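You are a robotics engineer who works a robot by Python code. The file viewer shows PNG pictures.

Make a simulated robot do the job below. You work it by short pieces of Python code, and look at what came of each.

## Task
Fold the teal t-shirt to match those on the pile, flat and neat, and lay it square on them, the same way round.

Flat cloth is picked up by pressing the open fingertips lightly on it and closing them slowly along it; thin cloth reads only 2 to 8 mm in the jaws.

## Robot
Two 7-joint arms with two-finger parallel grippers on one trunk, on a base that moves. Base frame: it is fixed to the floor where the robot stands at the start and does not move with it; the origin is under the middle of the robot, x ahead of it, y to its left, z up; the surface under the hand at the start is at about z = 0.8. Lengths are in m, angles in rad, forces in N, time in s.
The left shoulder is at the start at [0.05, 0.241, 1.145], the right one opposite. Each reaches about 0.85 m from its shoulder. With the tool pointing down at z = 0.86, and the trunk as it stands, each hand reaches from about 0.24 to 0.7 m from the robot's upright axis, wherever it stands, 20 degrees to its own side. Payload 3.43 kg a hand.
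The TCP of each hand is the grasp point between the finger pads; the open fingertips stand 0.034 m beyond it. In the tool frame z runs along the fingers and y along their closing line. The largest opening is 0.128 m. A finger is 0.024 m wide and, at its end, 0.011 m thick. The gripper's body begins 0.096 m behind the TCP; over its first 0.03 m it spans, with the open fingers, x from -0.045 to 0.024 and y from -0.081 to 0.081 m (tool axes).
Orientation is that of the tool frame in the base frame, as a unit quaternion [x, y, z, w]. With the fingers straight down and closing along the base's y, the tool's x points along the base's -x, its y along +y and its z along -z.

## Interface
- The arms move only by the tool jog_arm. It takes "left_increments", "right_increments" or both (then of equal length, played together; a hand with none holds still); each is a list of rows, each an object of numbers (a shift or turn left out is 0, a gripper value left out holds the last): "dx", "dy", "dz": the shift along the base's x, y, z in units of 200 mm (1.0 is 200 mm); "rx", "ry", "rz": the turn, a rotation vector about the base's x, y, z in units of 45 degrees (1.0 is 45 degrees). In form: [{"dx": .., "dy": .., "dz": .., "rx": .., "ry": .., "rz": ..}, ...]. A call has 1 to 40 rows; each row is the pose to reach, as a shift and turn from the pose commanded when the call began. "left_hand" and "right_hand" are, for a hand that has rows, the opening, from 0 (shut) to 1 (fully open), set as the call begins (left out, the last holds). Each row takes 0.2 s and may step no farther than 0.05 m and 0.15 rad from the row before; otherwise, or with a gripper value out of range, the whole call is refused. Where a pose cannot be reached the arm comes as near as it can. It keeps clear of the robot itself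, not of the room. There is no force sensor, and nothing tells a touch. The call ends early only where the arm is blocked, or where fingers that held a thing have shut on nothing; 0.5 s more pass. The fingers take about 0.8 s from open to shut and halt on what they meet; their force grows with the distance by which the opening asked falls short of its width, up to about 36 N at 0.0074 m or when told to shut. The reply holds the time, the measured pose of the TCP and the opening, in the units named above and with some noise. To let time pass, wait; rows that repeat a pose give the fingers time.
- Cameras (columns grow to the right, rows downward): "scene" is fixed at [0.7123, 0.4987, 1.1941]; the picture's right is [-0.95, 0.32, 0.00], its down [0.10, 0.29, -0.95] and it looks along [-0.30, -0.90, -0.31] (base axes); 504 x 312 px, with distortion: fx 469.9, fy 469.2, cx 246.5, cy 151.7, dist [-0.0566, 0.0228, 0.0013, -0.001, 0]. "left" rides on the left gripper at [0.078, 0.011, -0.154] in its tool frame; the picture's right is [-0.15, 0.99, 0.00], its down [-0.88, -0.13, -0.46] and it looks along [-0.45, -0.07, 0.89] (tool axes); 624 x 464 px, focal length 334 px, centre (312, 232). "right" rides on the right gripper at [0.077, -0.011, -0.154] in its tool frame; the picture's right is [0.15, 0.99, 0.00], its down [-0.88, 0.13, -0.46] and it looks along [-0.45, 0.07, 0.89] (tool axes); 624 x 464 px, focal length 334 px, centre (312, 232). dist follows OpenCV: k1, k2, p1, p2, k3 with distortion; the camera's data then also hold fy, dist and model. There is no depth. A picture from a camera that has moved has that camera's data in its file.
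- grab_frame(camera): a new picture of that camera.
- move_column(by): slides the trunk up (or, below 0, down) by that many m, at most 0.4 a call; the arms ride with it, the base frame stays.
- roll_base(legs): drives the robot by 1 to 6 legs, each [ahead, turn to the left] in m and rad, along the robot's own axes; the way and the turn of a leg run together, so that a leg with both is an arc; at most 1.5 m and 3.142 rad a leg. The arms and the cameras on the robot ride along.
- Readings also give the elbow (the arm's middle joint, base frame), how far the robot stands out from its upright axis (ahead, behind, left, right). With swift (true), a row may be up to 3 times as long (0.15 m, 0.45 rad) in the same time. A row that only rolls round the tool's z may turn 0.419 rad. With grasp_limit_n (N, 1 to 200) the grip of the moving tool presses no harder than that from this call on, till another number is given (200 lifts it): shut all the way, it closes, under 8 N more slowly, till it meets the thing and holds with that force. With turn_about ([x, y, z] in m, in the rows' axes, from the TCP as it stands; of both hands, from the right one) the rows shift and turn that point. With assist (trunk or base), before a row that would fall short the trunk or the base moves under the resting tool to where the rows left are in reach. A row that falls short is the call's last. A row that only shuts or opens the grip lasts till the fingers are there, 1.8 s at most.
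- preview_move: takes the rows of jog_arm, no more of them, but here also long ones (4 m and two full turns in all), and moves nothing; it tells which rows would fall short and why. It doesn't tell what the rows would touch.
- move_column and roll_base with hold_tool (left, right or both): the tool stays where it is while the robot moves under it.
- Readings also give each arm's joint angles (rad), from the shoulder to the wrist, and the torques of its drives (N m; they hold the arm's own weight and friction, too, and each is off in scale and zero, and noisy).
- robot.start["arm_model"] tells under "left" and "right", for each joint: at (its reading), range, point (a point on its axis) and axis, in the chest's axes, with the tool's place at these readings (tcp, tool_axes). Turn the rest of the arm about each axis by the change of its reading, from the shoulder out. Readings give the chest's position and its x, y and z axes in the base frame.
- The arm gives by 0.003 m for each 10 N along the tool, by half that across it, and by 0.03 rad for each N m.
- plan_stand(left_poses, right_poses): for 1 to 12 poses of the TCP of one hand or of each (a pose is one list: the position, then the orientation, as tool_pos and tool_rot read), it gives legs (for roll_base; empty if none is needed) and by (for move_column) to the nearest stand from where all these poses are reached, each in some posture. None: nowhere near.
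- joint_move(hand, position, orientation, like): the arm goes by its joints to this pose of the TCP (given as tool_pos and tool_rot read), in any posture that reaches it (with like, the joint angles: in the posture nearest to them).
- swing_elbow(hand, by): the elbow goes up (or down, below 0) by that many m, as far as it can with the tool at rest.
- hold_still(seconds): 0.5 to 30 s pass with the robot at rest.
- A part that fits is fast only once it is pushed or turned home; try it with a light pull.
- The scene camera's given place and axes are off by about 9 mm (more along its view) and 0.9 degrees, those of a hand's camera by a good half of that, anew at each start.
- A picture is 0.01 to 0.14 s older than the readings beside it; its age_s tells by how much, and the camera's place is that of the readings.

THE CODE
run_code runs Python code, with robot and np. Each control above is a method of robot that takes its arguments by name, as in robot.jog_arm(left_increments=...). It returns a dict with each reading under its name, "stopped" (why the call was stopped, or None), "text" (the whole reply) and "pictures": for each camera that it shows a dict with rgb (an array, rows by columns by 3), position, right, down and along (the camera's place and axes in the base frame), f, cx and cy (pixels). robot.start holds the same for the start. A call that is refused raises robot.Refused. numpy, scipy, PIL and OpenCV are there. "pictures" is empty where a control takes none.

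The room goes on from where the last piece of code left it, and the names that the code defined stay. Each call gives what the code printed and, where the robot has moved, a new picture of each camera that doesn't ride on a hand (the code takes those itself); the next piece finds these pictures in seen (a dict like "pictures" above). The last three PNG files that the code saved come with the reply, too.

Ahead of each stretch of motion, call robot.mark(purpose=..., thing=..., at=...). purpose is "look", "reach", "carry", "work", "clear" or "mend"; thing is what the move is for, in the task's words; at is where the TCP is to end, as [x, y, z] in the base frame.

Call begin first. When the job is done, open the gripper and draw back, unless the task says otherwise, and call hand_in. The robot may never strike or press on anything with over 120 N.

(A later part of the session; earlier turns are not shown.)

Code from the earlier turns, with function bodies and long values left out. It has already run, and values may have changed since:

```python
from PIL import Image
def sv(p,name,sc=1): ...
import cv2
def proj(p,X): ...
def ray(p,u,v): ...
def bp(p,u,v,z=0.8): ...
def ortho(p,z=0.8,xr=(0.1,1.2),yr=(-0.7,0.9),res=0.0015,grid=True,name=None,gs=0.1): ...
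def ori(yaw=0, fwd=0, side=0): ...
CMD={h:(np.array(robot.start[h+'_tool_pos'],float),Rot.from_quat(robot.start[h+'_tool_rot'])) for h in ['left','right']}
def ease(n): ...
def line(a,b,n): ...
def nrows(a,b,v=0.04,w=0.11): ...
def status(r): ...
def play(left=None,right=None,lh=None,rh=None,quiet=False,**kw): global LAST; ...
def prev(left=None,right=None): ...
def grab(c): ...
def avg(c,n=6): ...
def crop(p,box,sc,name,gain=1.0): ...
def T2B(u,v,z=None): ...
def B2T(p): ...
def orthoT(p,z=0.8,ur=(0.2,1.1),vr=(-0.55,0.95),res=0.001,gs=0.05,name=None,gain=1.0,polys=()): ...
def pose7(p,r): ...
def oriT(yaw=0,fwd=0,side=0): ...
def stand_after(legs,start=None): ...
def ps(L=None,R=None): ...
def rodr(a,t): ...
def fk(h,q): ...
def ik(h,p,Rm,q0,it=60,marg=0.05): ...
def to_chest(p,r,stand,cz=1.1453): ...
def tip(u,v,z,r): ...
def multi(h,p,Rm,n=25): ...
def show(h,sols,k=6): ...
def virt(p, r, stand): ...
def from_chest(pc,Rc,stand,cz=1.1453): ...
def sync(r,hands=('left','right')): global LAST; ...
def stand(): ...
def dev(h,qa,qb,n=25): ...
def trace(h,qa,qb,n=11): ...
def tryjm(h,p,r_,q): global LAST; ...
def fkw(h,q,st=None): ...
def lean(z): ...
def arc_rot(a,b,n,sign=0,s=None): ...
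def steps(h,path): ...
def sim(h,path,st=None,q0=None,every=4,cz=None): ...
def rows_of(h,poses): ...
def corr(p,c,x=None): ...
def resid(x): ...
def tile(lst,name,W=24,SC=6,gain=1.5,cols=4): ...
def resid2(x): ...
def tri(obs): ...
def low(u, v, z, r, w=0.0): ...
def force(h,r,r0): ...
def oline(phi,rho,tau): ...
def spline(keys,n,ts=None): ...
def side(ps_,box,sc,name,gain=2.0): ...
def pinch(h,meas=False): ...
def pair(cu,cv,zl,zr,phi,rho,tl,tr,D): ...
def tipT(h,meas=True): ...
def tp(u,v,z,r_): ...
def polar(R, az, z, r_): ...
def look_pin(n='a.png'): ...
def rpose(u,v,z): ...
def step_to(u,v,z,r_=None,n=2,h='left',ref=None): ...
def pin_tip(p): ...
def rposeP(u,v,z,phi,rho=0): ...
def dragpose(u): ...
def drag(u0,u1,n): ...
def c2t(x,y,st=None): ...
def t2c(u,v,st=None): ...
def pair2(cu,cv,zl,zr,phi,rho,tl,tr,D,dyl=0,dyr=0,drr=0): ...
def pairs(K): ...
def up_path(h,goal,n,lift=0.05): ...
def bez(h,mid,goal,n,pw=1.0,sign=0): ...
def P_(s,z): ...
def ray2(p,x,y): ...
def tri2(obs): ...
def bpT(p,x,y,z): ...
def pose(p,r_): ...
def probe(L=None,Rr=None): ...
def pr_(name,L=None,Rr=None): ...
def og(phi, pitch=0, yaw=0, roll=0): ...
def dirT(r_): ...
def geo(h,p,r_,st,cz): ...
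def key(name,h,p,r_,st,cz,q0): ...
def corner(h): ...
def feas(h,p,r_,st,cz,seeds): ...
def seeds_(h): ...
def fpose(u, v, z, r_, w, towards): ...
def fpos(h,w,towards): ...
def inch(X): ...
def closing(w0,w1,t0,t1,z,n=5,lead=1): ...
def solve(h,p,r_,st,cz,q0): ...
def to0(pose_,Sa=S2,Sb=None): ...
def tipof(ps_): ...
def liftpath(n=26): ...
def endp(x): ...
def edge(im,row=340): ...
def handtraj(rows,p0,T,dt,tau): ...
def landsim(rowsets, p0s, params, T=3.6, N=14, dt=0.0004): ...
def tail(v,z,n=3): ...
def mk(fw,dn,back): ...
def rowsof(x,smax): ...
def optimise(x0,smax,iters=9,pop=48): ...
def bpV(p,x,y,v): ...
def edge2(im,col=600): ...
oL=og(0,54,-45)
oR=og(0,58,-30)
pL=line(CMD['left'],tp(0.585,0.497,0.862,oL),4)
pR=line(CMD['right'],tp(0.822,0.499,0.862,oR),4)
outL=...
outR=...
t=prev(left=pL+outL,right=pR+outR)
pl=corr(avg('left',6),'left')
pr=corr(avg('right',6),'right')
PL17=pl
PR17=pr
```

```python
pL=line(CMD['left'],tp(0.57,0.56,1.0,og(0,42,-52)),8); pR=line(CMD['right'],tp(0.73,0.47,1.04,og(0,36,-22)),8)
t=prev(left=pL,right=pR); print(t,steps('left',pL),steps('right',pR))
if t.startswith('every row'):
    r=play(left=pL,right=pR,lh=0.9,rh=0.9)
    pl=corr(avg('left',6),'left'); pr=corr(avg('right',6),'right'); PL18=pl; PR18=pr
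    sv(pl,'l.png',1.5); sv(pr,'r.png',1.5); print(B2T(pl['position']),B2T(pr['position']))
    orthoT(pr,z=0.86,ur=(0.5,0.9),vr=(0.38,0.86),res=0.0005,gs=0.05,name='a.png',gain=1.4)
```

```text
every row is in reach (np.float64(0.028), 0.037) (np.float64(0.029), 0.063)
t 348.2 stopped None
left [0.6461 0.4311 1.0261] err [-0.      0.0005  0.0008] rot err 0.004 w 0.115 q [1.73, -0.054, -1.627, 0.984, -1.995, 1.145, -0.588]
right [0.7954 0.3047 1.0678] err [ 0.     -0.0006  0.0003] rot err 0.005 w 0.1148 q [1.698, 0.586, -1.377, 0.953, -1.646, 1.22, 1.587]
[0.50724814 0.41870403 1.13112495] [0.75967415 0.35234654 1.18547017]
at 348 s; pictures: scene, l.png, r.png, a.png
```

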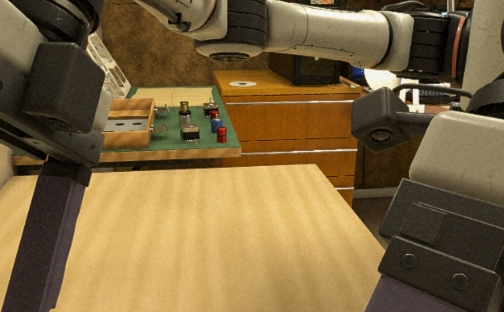

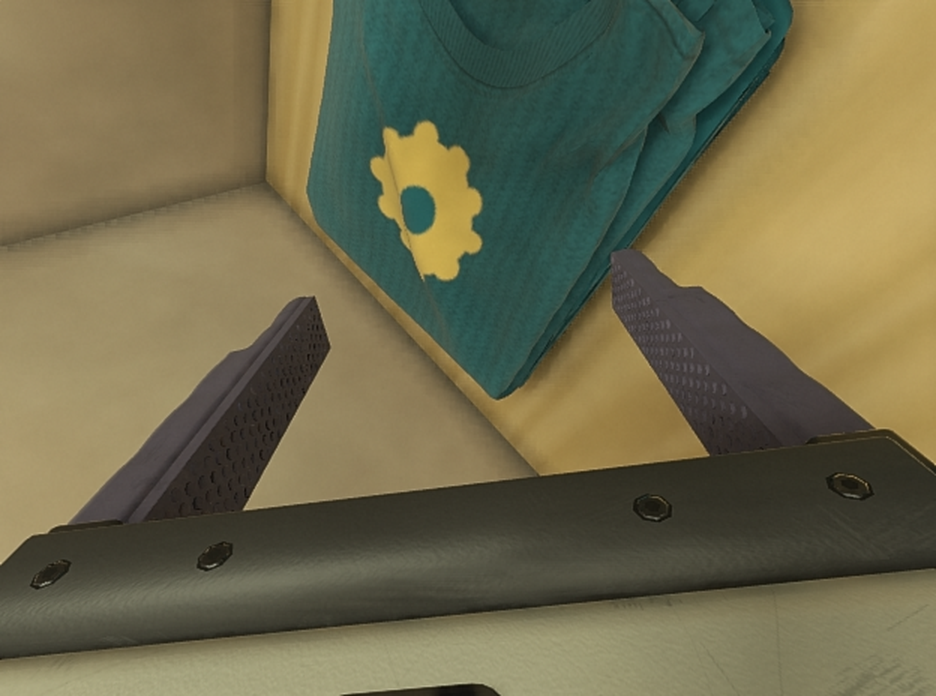

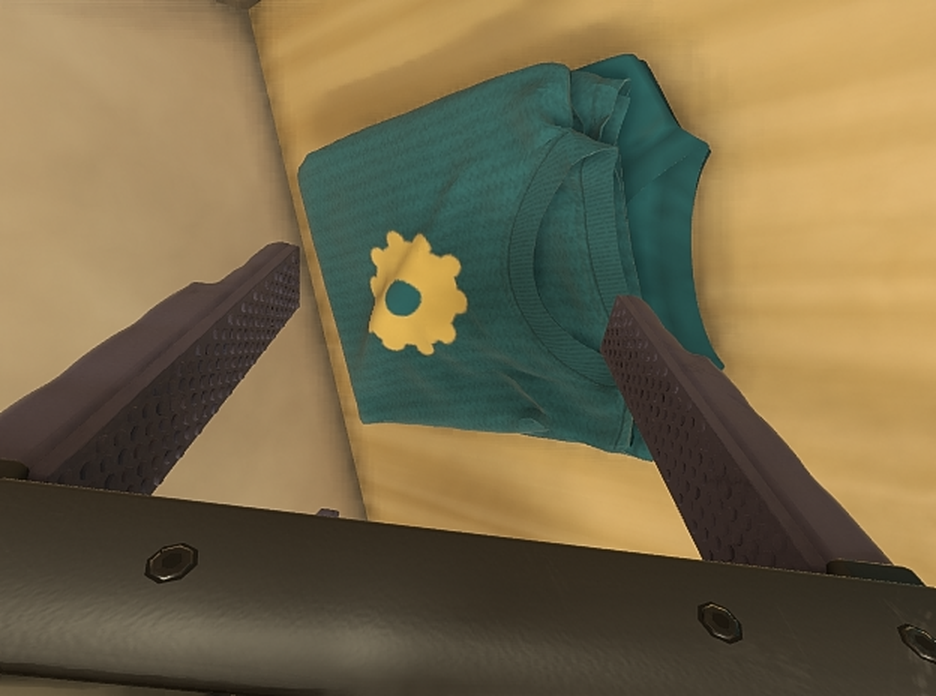

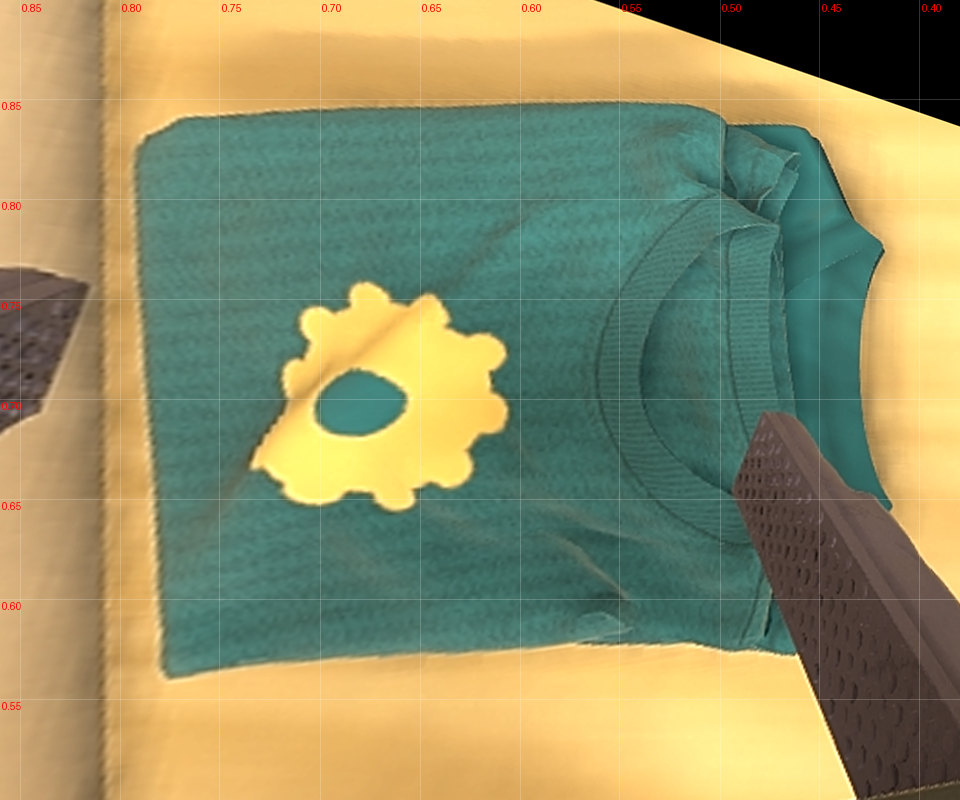

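```python
def T(*obs): 
    X,e=tri2([(p,x/1.5,y/1.5) for p,x,y in obs]); return X,e
print('gear hole',T((PL18,419,209),(PR18,403,298)))
print('gear tooth near-collar',T((PL18,476,243),(PR18,427,351)))
print('gear tooth near fold',T((PL18,446,274),(PR18,390,346)))
print('gear tooth far',T((PL18,388,133),(PR18,393,237)))
print('near fold corner',T((PL18,497,398),(PR18,361,422)))
print('far fold corner',T((PL18,308,195),(PR18,300,172)))
print('far shoulder corner',T((PR17,412,242),(PR18,563,65)))
print('far collar tip',T((PR17,462,357),(PR18,617,148)))
print('hem far corner',T((PR17,492,262),(PR18,630,81)))
print('near collar tip',[bpT(PL17,386/1.5,150/1.5,z) for z in (0.86,0.87,0.88,0.89)])
print('near shoulder',[bpT(PL18,703/1.5,38/1.5,z) for z in (0.86,0.87,0.88,0.89)],[bpT(PL17,405/1.5,280/1.5,z) for z in (0.86,0.87,0.88,0.89)])
print('neckline',T((PL18,505,88),(PR18,511,280)))
crop(PR18,(180,20,500,320),3,'a.png',1.7); crop(PL17,(130,0,380,300),3,'b.png',1.9); crop(PL18,(190,0,540,280),3,'c.png',1.9)
```

```text
gear hole (array([0.7011, 0.6625, 0.8746]), [0.0009, 0.0009])
gear tooth near-collar (array([0.6494, 0.6566, 0.8634]), [0.0006, 0.0006])
gear tooth near fold (array([0.6563, 0.6921, 0.874 ]), [0.0004, 0.0004])
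gear tooth far (array([0.7522, 0.6382, 0.8815]), [0.0121, 0.0121])
near fold corner (array([0.5655, 0.7697, 0.8641]), [0.0018, 0.0018])
far fold corner (array([0.821 , 0.7426, 0.8867]), [0.0045, 0.0045])
far shoulder corner (array([0.8419, 0.4993, 0.8637]), [0.0007, 0.0007])
far collar tip (array([0.7856, 0.4699, 0.8617]), [0.0009, 0.0009])
hem far corner (array([0.8256, 0.4661, 0.8414]), [0.0002, 0.0002])
near collar tip [array([0.648, 0.452, 0.86 ]), array([0.635, 0.436, 0.87 ]), array([0.621, 0.421, 0.88 ]), array([0.608, 0.405, 0.89 ])]
near shoulder [array([0.59 , 0.476, 0.86 ]), array([0.587, 0.473, 0.87 ]), array([0.584, 0.471, 0.88 ]), array([0.581, 0.469, 0.89 ])] [array([0.607, 0.509, 0.86 ]), array([0.597, 0.489, 0.87 ]), array([0.588, 0.468, 0.88 ]), array([0.578, 0.448, 0.89 ])]
neckline (array([0.7028, 0.5759, 0.8252]), [0.0057, 0.0057])
at 348 s; pictures: a.png, b.png, c.png
```

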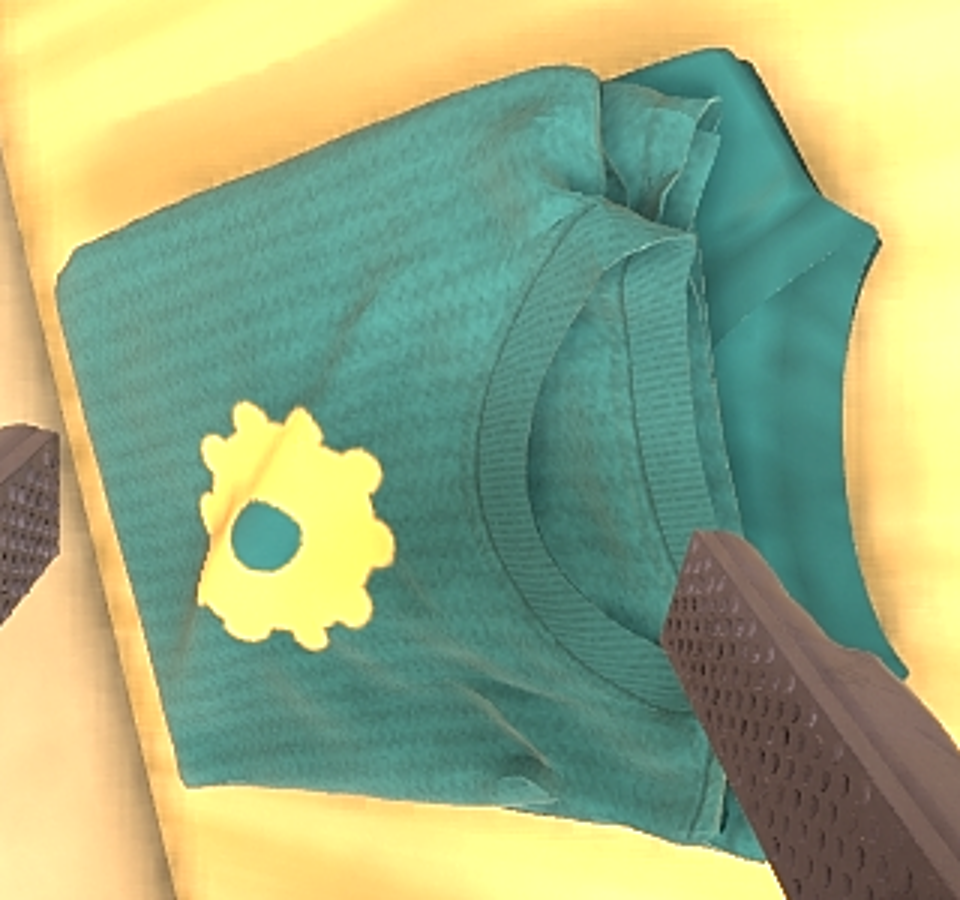

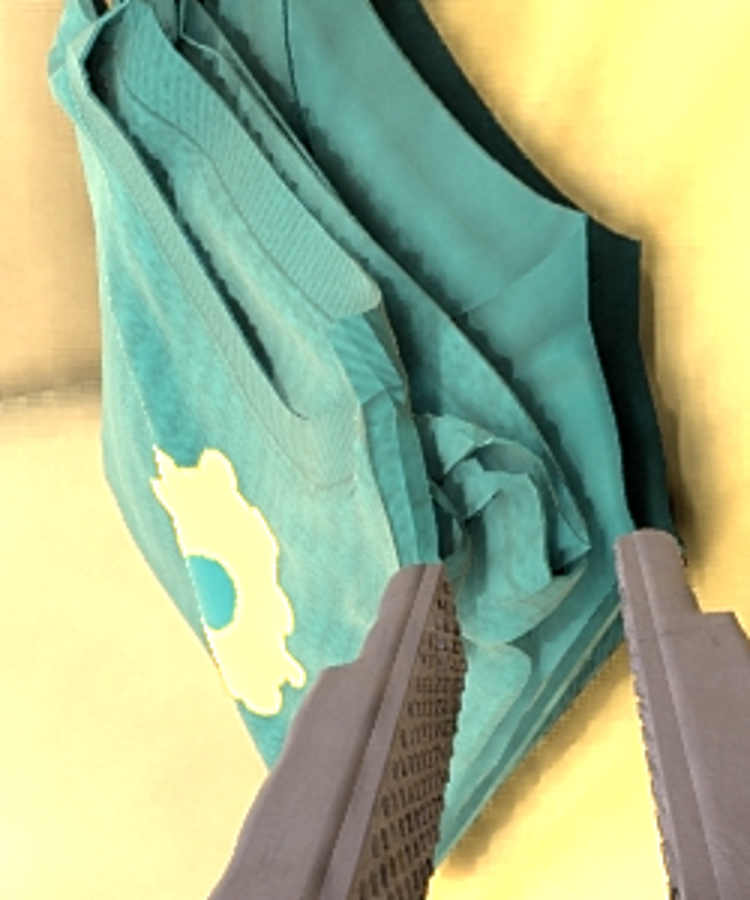

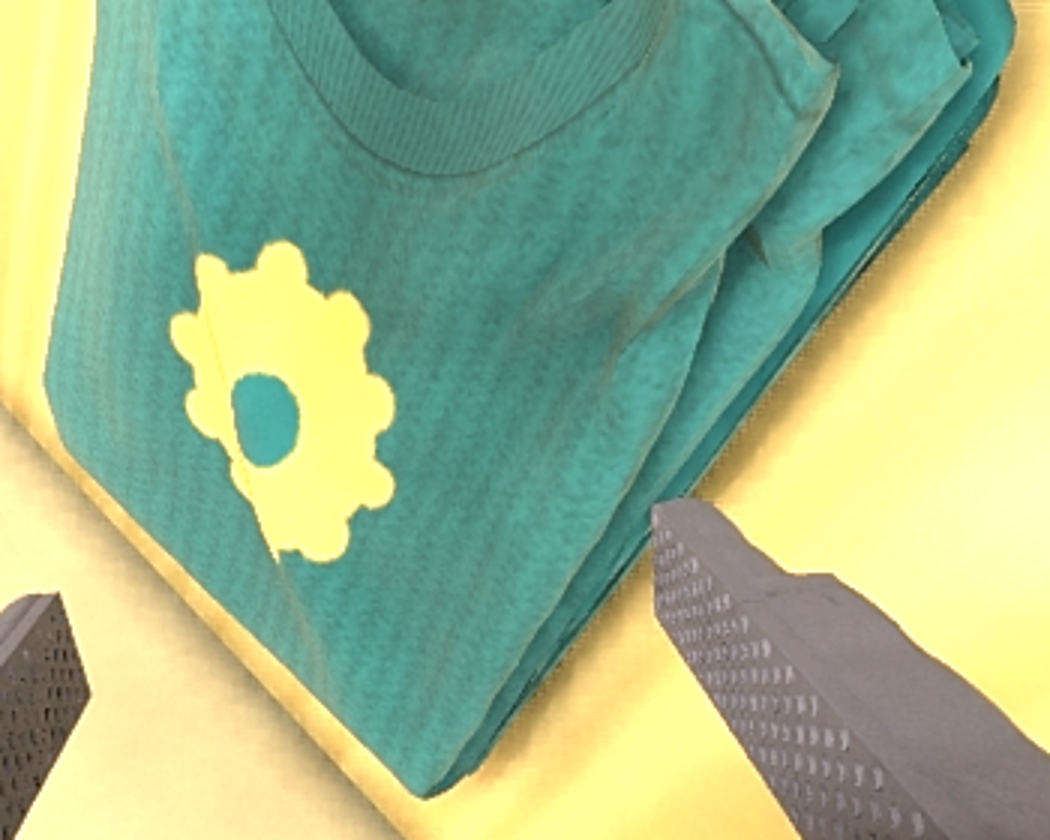

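```python
PL19=corr(avg('left',3),'left'); PR19=corr(avg('right',3),'right')
sv(PL19,'l19.png',2); sv(PR19,'r19.png',2)
```

```text
at 348 s; pictures: l19.png, r19.png
```

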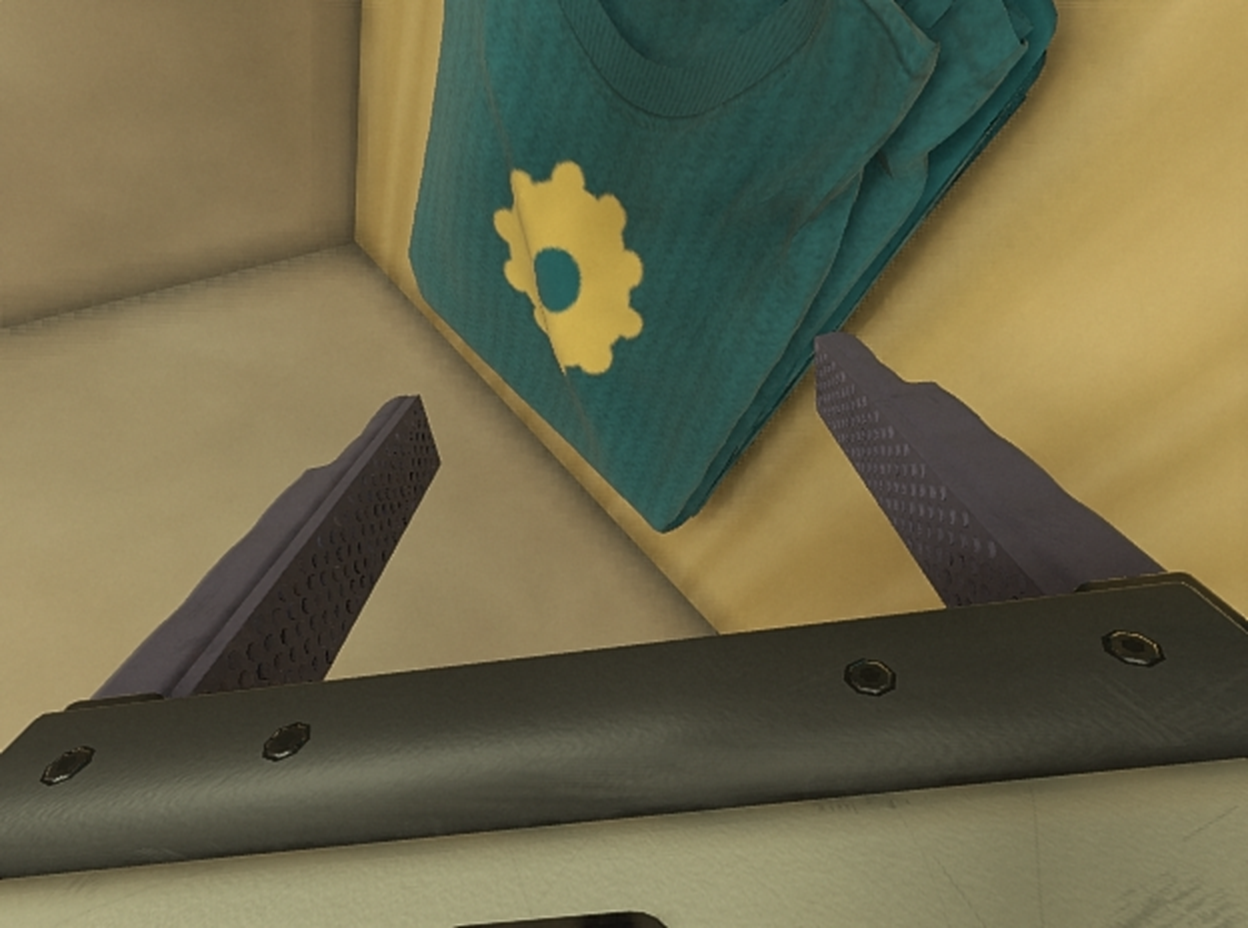

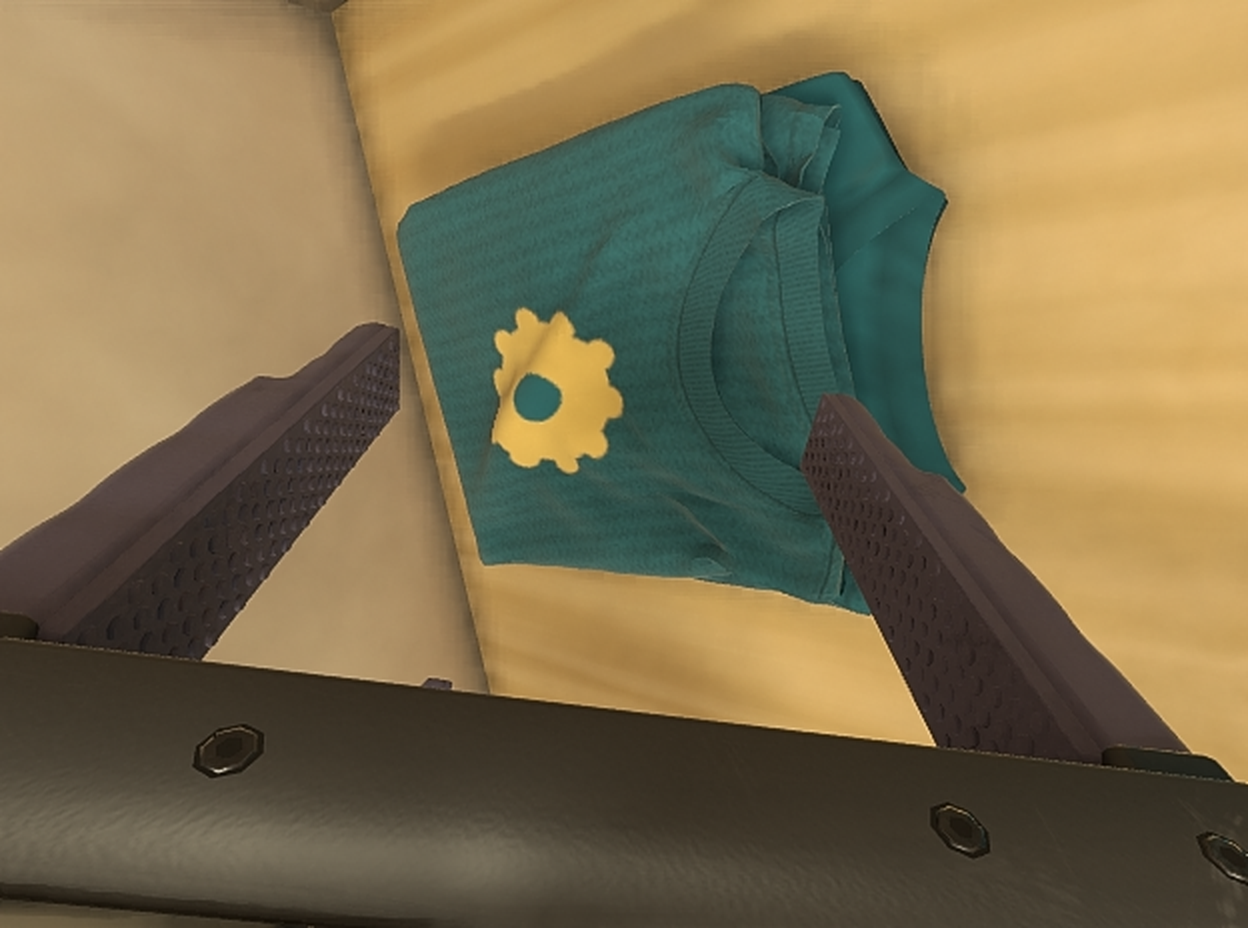

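```python
pile=[(0.561,0.778),(0.832,0.778),(0.841,0.466),(0.78,0.422),(0.70,0.445),(0.63,0.422),(0.566,0.457),(0.561,0.778)]
orthoT(PR19,z=0.865,ur=(0.5,0.92),vr=(0.38,0.84),res=0.0005,gs=0.05,name='o1.png',gain=1.4,polys=[pile])
orthoT(PL19,z=0.865,ur=(0.5,0.92),vr=(0.38,0.84),res=0.0005,gs=0.05,name='o2.png',gain=1.8,polys=[pile])
crop(PR19,(180,20,500,320),4,'c1.png',1.5)
print(B2T(PR19['position']),B2T(PL19['position']))
```

```text
[0.75967415 0.35234654 1.18547017] [0.50724814 0.41870403 1.13112495]
at 348 s; pictures: o1.png, o2.png, c1.png
```

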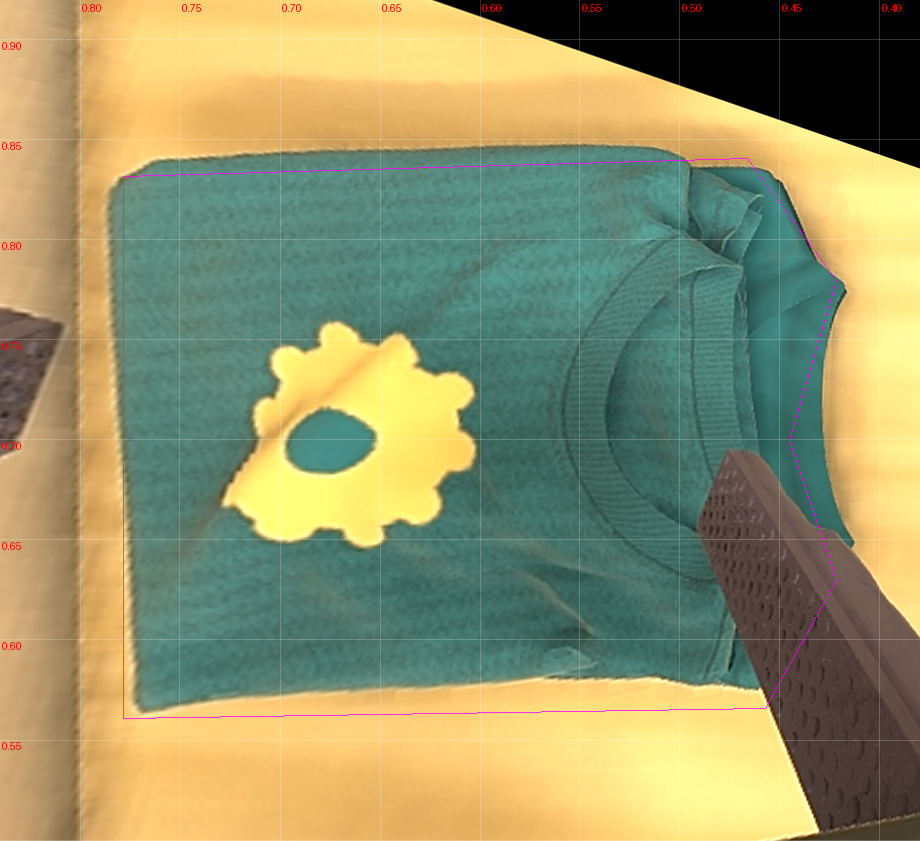

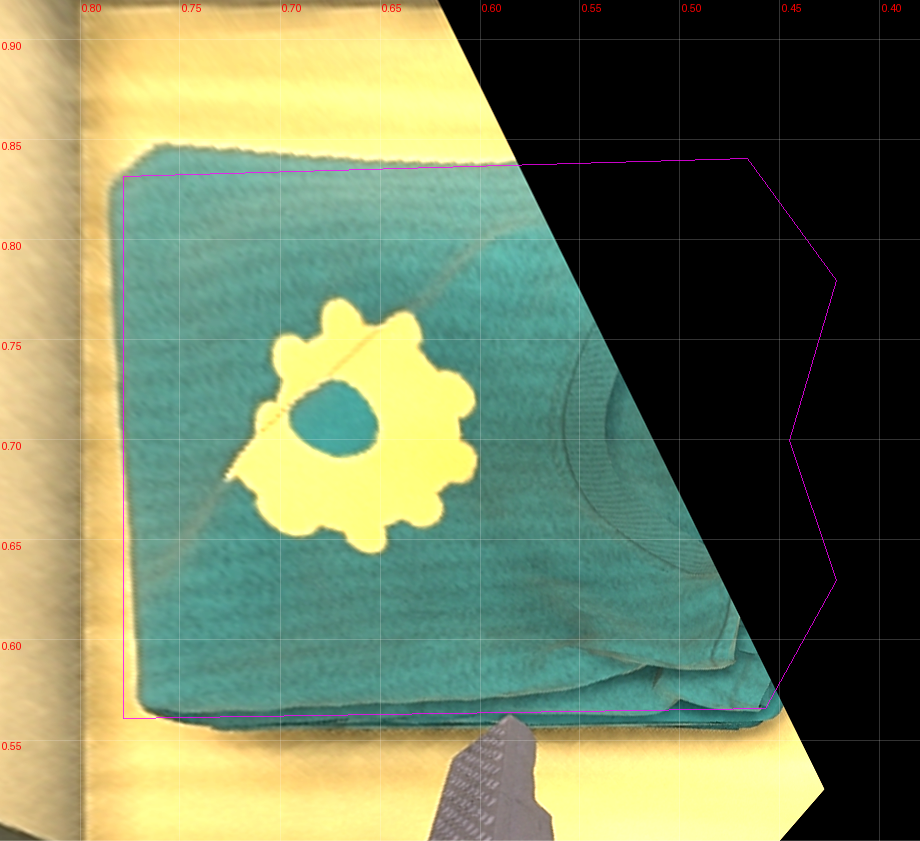

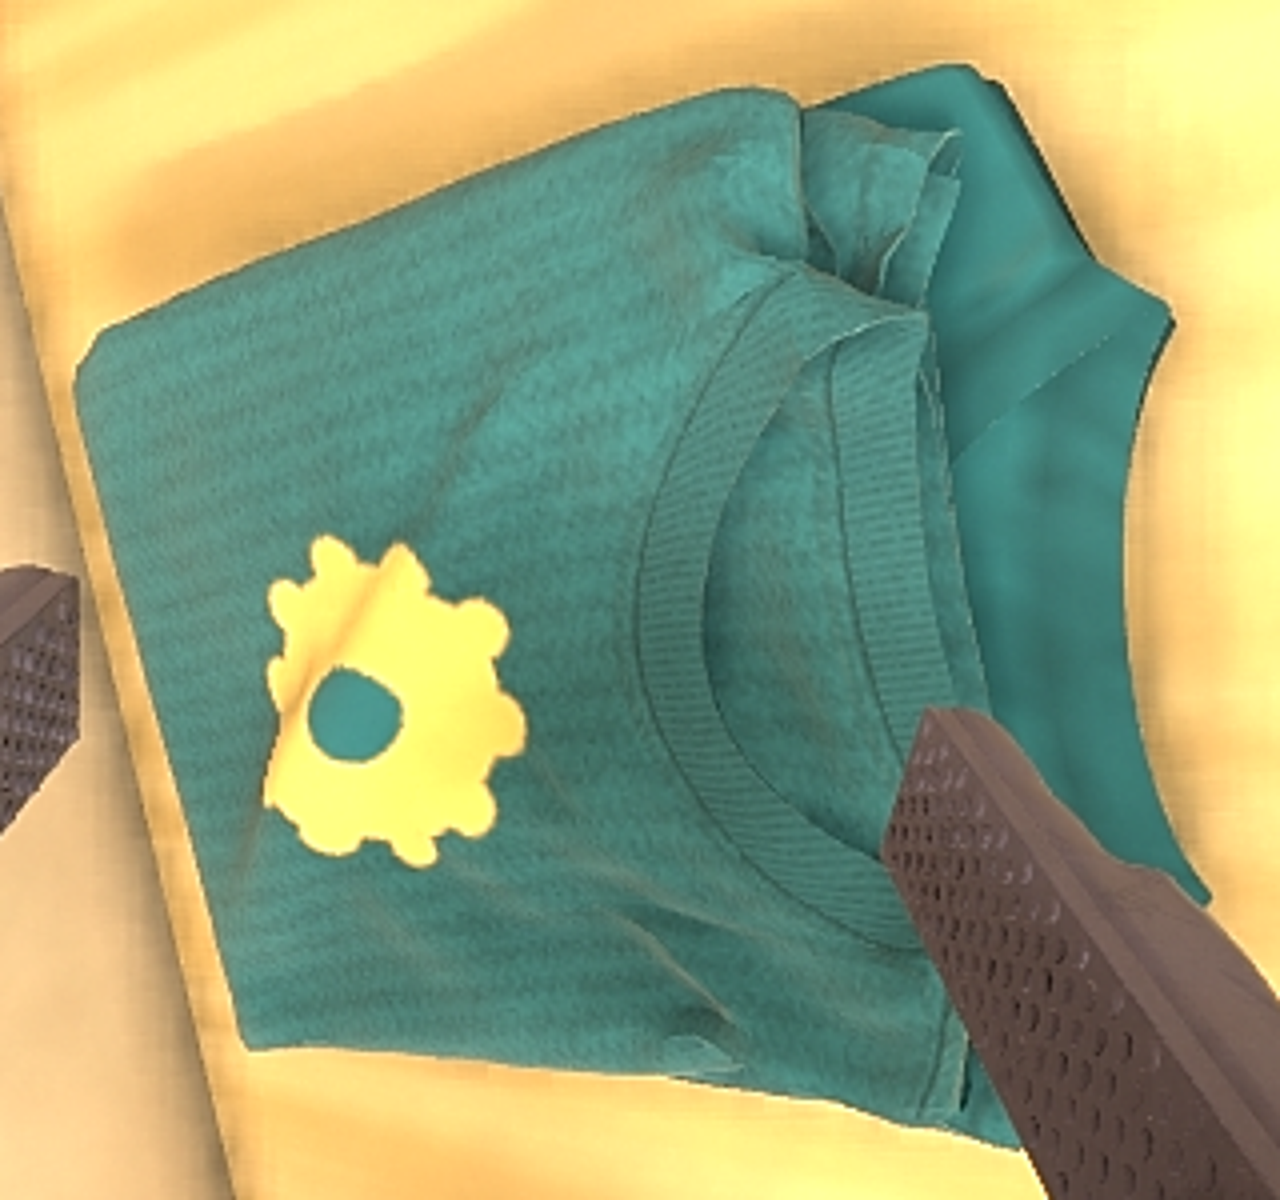

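```python
PL19=corr(avg('left',8),'left'); PR19=corr(avg('right',8),'right')
def warpT(p,z,ur,vr,res):
    us=np.arange(ur[1],ur[0],-res); vs=np.arange(vr[1],vr[0],-res)
    V,U=np.meshgrid(vs,us)
    uv,d=proj(p,T2B(U,V,z)); uv[d<=0.01]=-1e4
    g=np.log(p['rgb'].astype(np.float32).mean(2)+5)
    return cv2.remap(g,uv[...,0].astype(np.float32),uv[...,1].astype(np.float32),cv2.INTER_CUBIC)
def sweep(pa,pb,ur=(0.54,0.87),vr=(0.42,0.80),res=0.001,zs=np.arange(0.835,0.90,0.001),win=10,s1=1.2,s2=5):
    sc=[]
    for z in zs:
        a=warpT(pa,z,ur,vr,res); b=warpT(pb,z,ur,vr,res)
        a=cv2.GaussianBlur(a,(0,0),s1)-cv2.GaussianBlur(a,(0,0),s2); b=cv2.GaussianBlur(b,(0,0),s1)-cv2.GaussianBlur(b,(0,0),s2)
        a=np.tanh(a/0.02); b=np.tanh(b/0.02)
        G=lambda x: cv2.GaussianBlur(x,(0,0),win)
        sc.append(G(a*b)/np.sqrt(G(a*a)*G(b*b)+1e-9))
    sc=np.array(sc); return zs[sc.argmax(0)],sc.max(0)
Z,S=sweep(PL19,PR19)
us=np.arange(0.87,0.54,-0.001); vs=np.arange(0.80,0.42,-0.001)
print('      '+' '.join('%5.2f'%vs[j] for j in range(20,380,20)))
for i in range(30,320,20):
    print('%.2f  '%us[i]+' '.join(('%5.0f'%((Z[i,j]-0.835)*1000) if S[i,j]>0.35 else '    .') for j in range(20,380,20)))
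im=cv2.applyColorMap(np.clip((Z-0.835)/0.065*255,0,255).astype(np.uint8),cv2.COLORMAP_JET)[...,::-1].copy(); im[S<0.3]=0
Image.fromarray(im).resize((760,660)).save('h.png')
```

```text
       0.78  0.76  0.74  0.72  0.70  0.68  0.66  0.64  0.62  0.60  0.58  0.56  0.54  0.52  0.50  0.48  0.46  0.44
0.84     33    36    36    56    29    27    25    24    22    22     .     .     .     .     .     .     .     .
0.82     32    38    39    18    29    19    18    16    14     .     .     .     .     .     .     .     .     .
0.80     37    39    39    40    31    31    31    31    41     .     .     .     .     .     .     .     .     .
0.78     37    38    39    40    43    44    44    44    42     .     0     .     .     .     .     .     .     .
0.76     33    48    61    63    64    40    42    41    42     .    30     .     .     .     .     .     .     .
0.74     32    45    61    33    35    36    40    40    42    29    26    23     .     .     .     .     .     .
0.72     28    43    57    27    29    42    43    43    30    24    23    23    15     .     .     .     .     .
0.70     26    25    52    38    38    44    42    35    25    24    23    23    26     .     .     .     .     .
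0.68     27    40    51    62    41    45    37    30    24    26    26    25    25     .     .     .     .     .
0.66     28    41    54    65    43    31    29    29    27    27    40    29    30     0     .     .     .     .
0.64     29    44    56    65    32    31    28    26    26     9    11    29    30    32    32     .     .     .
0.62     21    36    59    62    27    27    28    27    24    21    34    58    40     .     .    37     .     .
0.60     32    35    50    28    27    27    28    28    41    64     .     .     .     .     5     .    39    48
0.58     28    35    45    45    31     .    38    40    41     .    32    47    22    26     .    32    41    44
0.56     26    15     8     8    54    55     2    59     .     .     .     .    21    27     0    32    43    45
at 348 s; pictures: h.png
```

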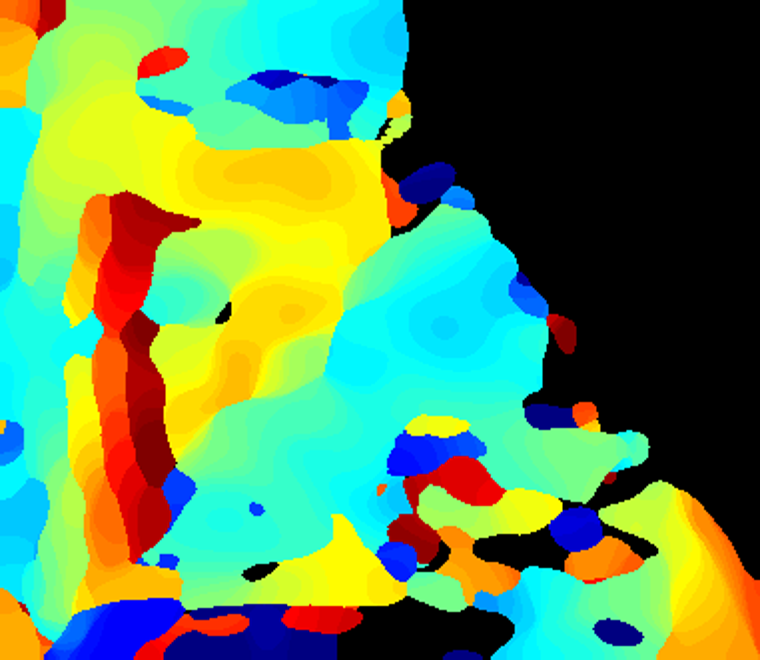

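```python
rR=og(0,60,-30); rL=og(0,56,-45)
pR=line(CMD['right'],tp(0.795,0.445,0.895,rR),8); pL=line(CMD['left'],tp(0.56,0.435,0.915,rL),8)
print(steps('right',pR),steps('left',pL))
q=sim('right',pR); sim('right',[tp(0.822,0.505,0.862,rR),tp(0.822,0.46,0.865,rR)],q0=q,every=1)
q=sim('left',pL); sim('left',[tp(0.595,0.49,0.868,rL),tp(0.578,0.46,0.862,rL)],q0=q,every=1)
print(prev(left=pL,right=pR))
```

```text
(np.float64(0.026), 0.068) (np.float64(0.025), 0.042)
r 0 [ 1.66  0.63 -1.38  1.02 -1.67  1.15  1.63] e 0.000 elb [ 0.31 -0.41  0.03] wr [ 0.59 -0.32  0.1 ]
r 4 [ 1.42  0.83 -1.41  1.26 -1.89  0.7   1.83] e 0.000 elb [ 0.27 -0.46 -0.03] wr [ 0.55 -0.35 -0.03]
r 7 [ 1.25  0.86 -1.41  1.26 -2.14  0.42  2.03] e 0.000 elb [ 0.26 -0.46 -0.06] wr [ 0.54 -0.37 -0.11]
r 0 [ 1.28  0.57 -1.47  0.78 -1.72  0.31  1.58] e 0.000 elb [ 0.31 -0.39 -0.08] wr [ 0.6  -0.35 -0.14]
r 1 [ 1.28  0.75 -1.51  1.01 -1.85  0.3   1.76] e 0.000 elb [ 0.28 -0.44 -0.07] wr [ 0.57 -0.38 -0.14]
l 0 [ 1.72 -0.05 -1.65  1.04 -2.04  1.15 -0.5 ] e 0.000 elb [0.36 0.2  0.05] wr [ 0.51 -0.05  0.05]
l 4 [ 1.67 -0.14 -1.79  1.27 -2.32  1.24 -0.03] e 0.000 elb [0.35 0.18 0.03] wr [ 0.43 -0.11 -0.03]
l 7 [ 1.61 -0.25 -1.86  1.3  -2.46  1.34  0.18] e 0.000 elb [0.35 0.15 0.01] wr [ 0.38 -0.14 -0.07]
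l 0 [ 1.5  -0.28 -1.93  1.   -2.5   1.11  0.09] e 0.000 elb [ 0.34  0.14 -0.03] wr [ 0.44 -0.13 -0.12]
l 1 [ 1.5  -0.28 -1.94  1.13 -2.53  1.2   0.18] e 0.000 elb [ 0.34  0.14 -0.03] wr [ 0.41 -0.14 -0.13]
every row is in reach
at 348 s; pictures: scene
```

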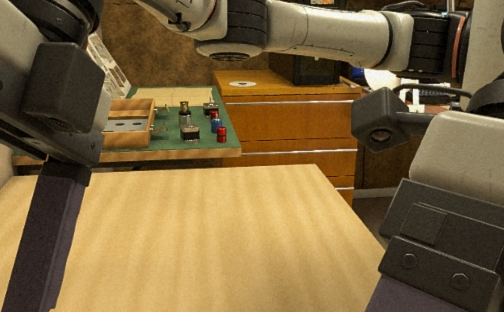

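```python
robot.mark(purpose='reach',thing='shoulders of the teal t-shirt',at=list(map(float,tip(0.822,0.505,0.862,rR))))
r=play(left=pL,right=pR,lh=0.04/0.128,rh=0.04/0.128)
REF=r
PL20=corr(avg('left',6),'left'); PR20=corr(avg('right',6),'right')
crop(PL20,(0,0,624,464),2,'l20.png',1.7); crop(PR20,(0,0,624,464),2,'r20.png',1.4)
```

```text
t 350.4 stopped None
left [0.6086 0.3042 0.9343] err [-0.0007 -0.0002  0.0003] rot err 0.005 w 0.0402 q [1.611, -0.243, -1.861, 1.309, -2.468, 1.34, 0.18]
right [0.8455 0.2632 0.9122] err [-0.0005  0.0003  0.0002] rot err 0.003 w 0.0405 q [1.26, 0.864, -1.421, 1.26, -2.135, 0.414, 2.03]
at 350 s; pictures: scene, l20.png, r20.png
```

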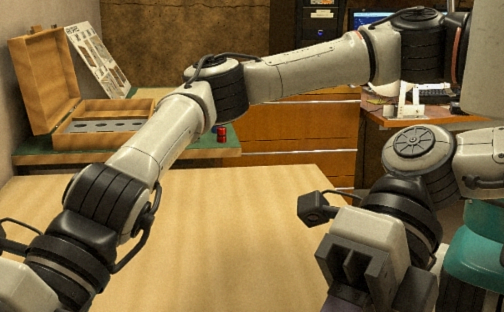

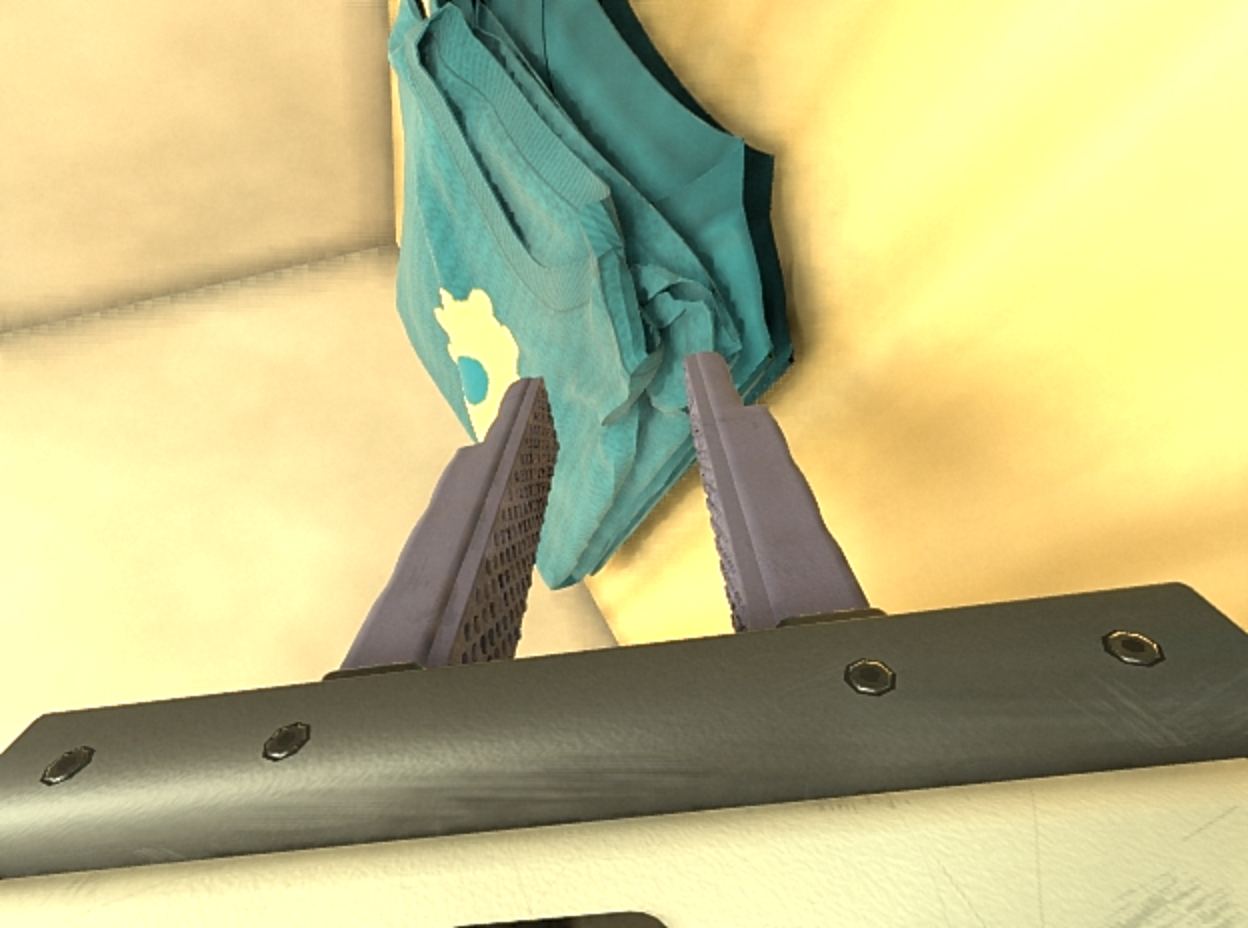

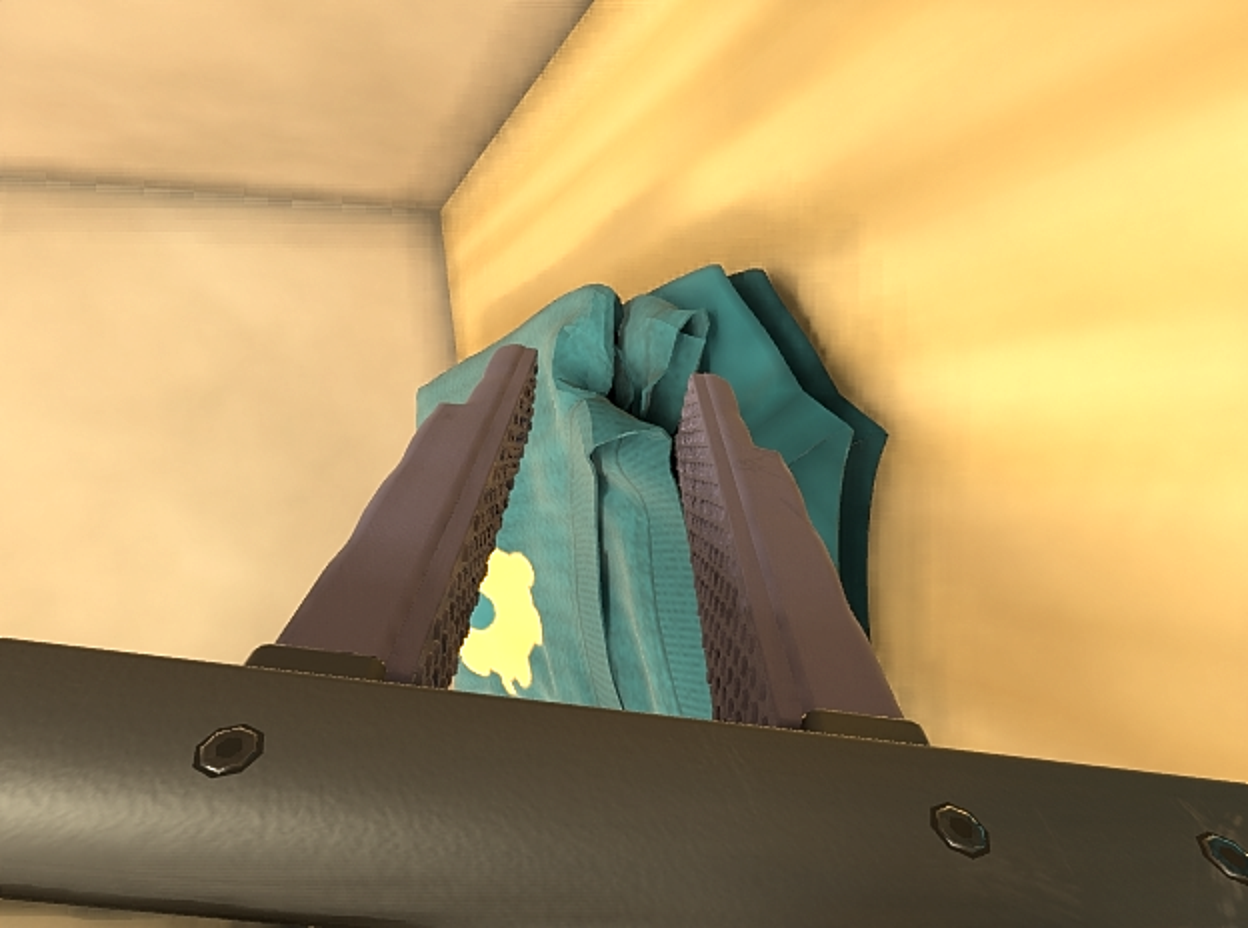

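```python
crop(PL20,(250,80,410,240),7,'c1.png',2.3); crop(PR20,(250,120,410,260),7,'c2.png',1.9)
crop(PL20,(180,0,340,130),7,'c3.png',2.3)
print(B2T(PR20['position']),B2T(PL20['position']))
```

```text
[0.78166702 0.28157472 0.98758521] [0.49488772 0.26671251 1.00820743]
at 350 s; pictures: c1.png, c2.png, c3.png
```

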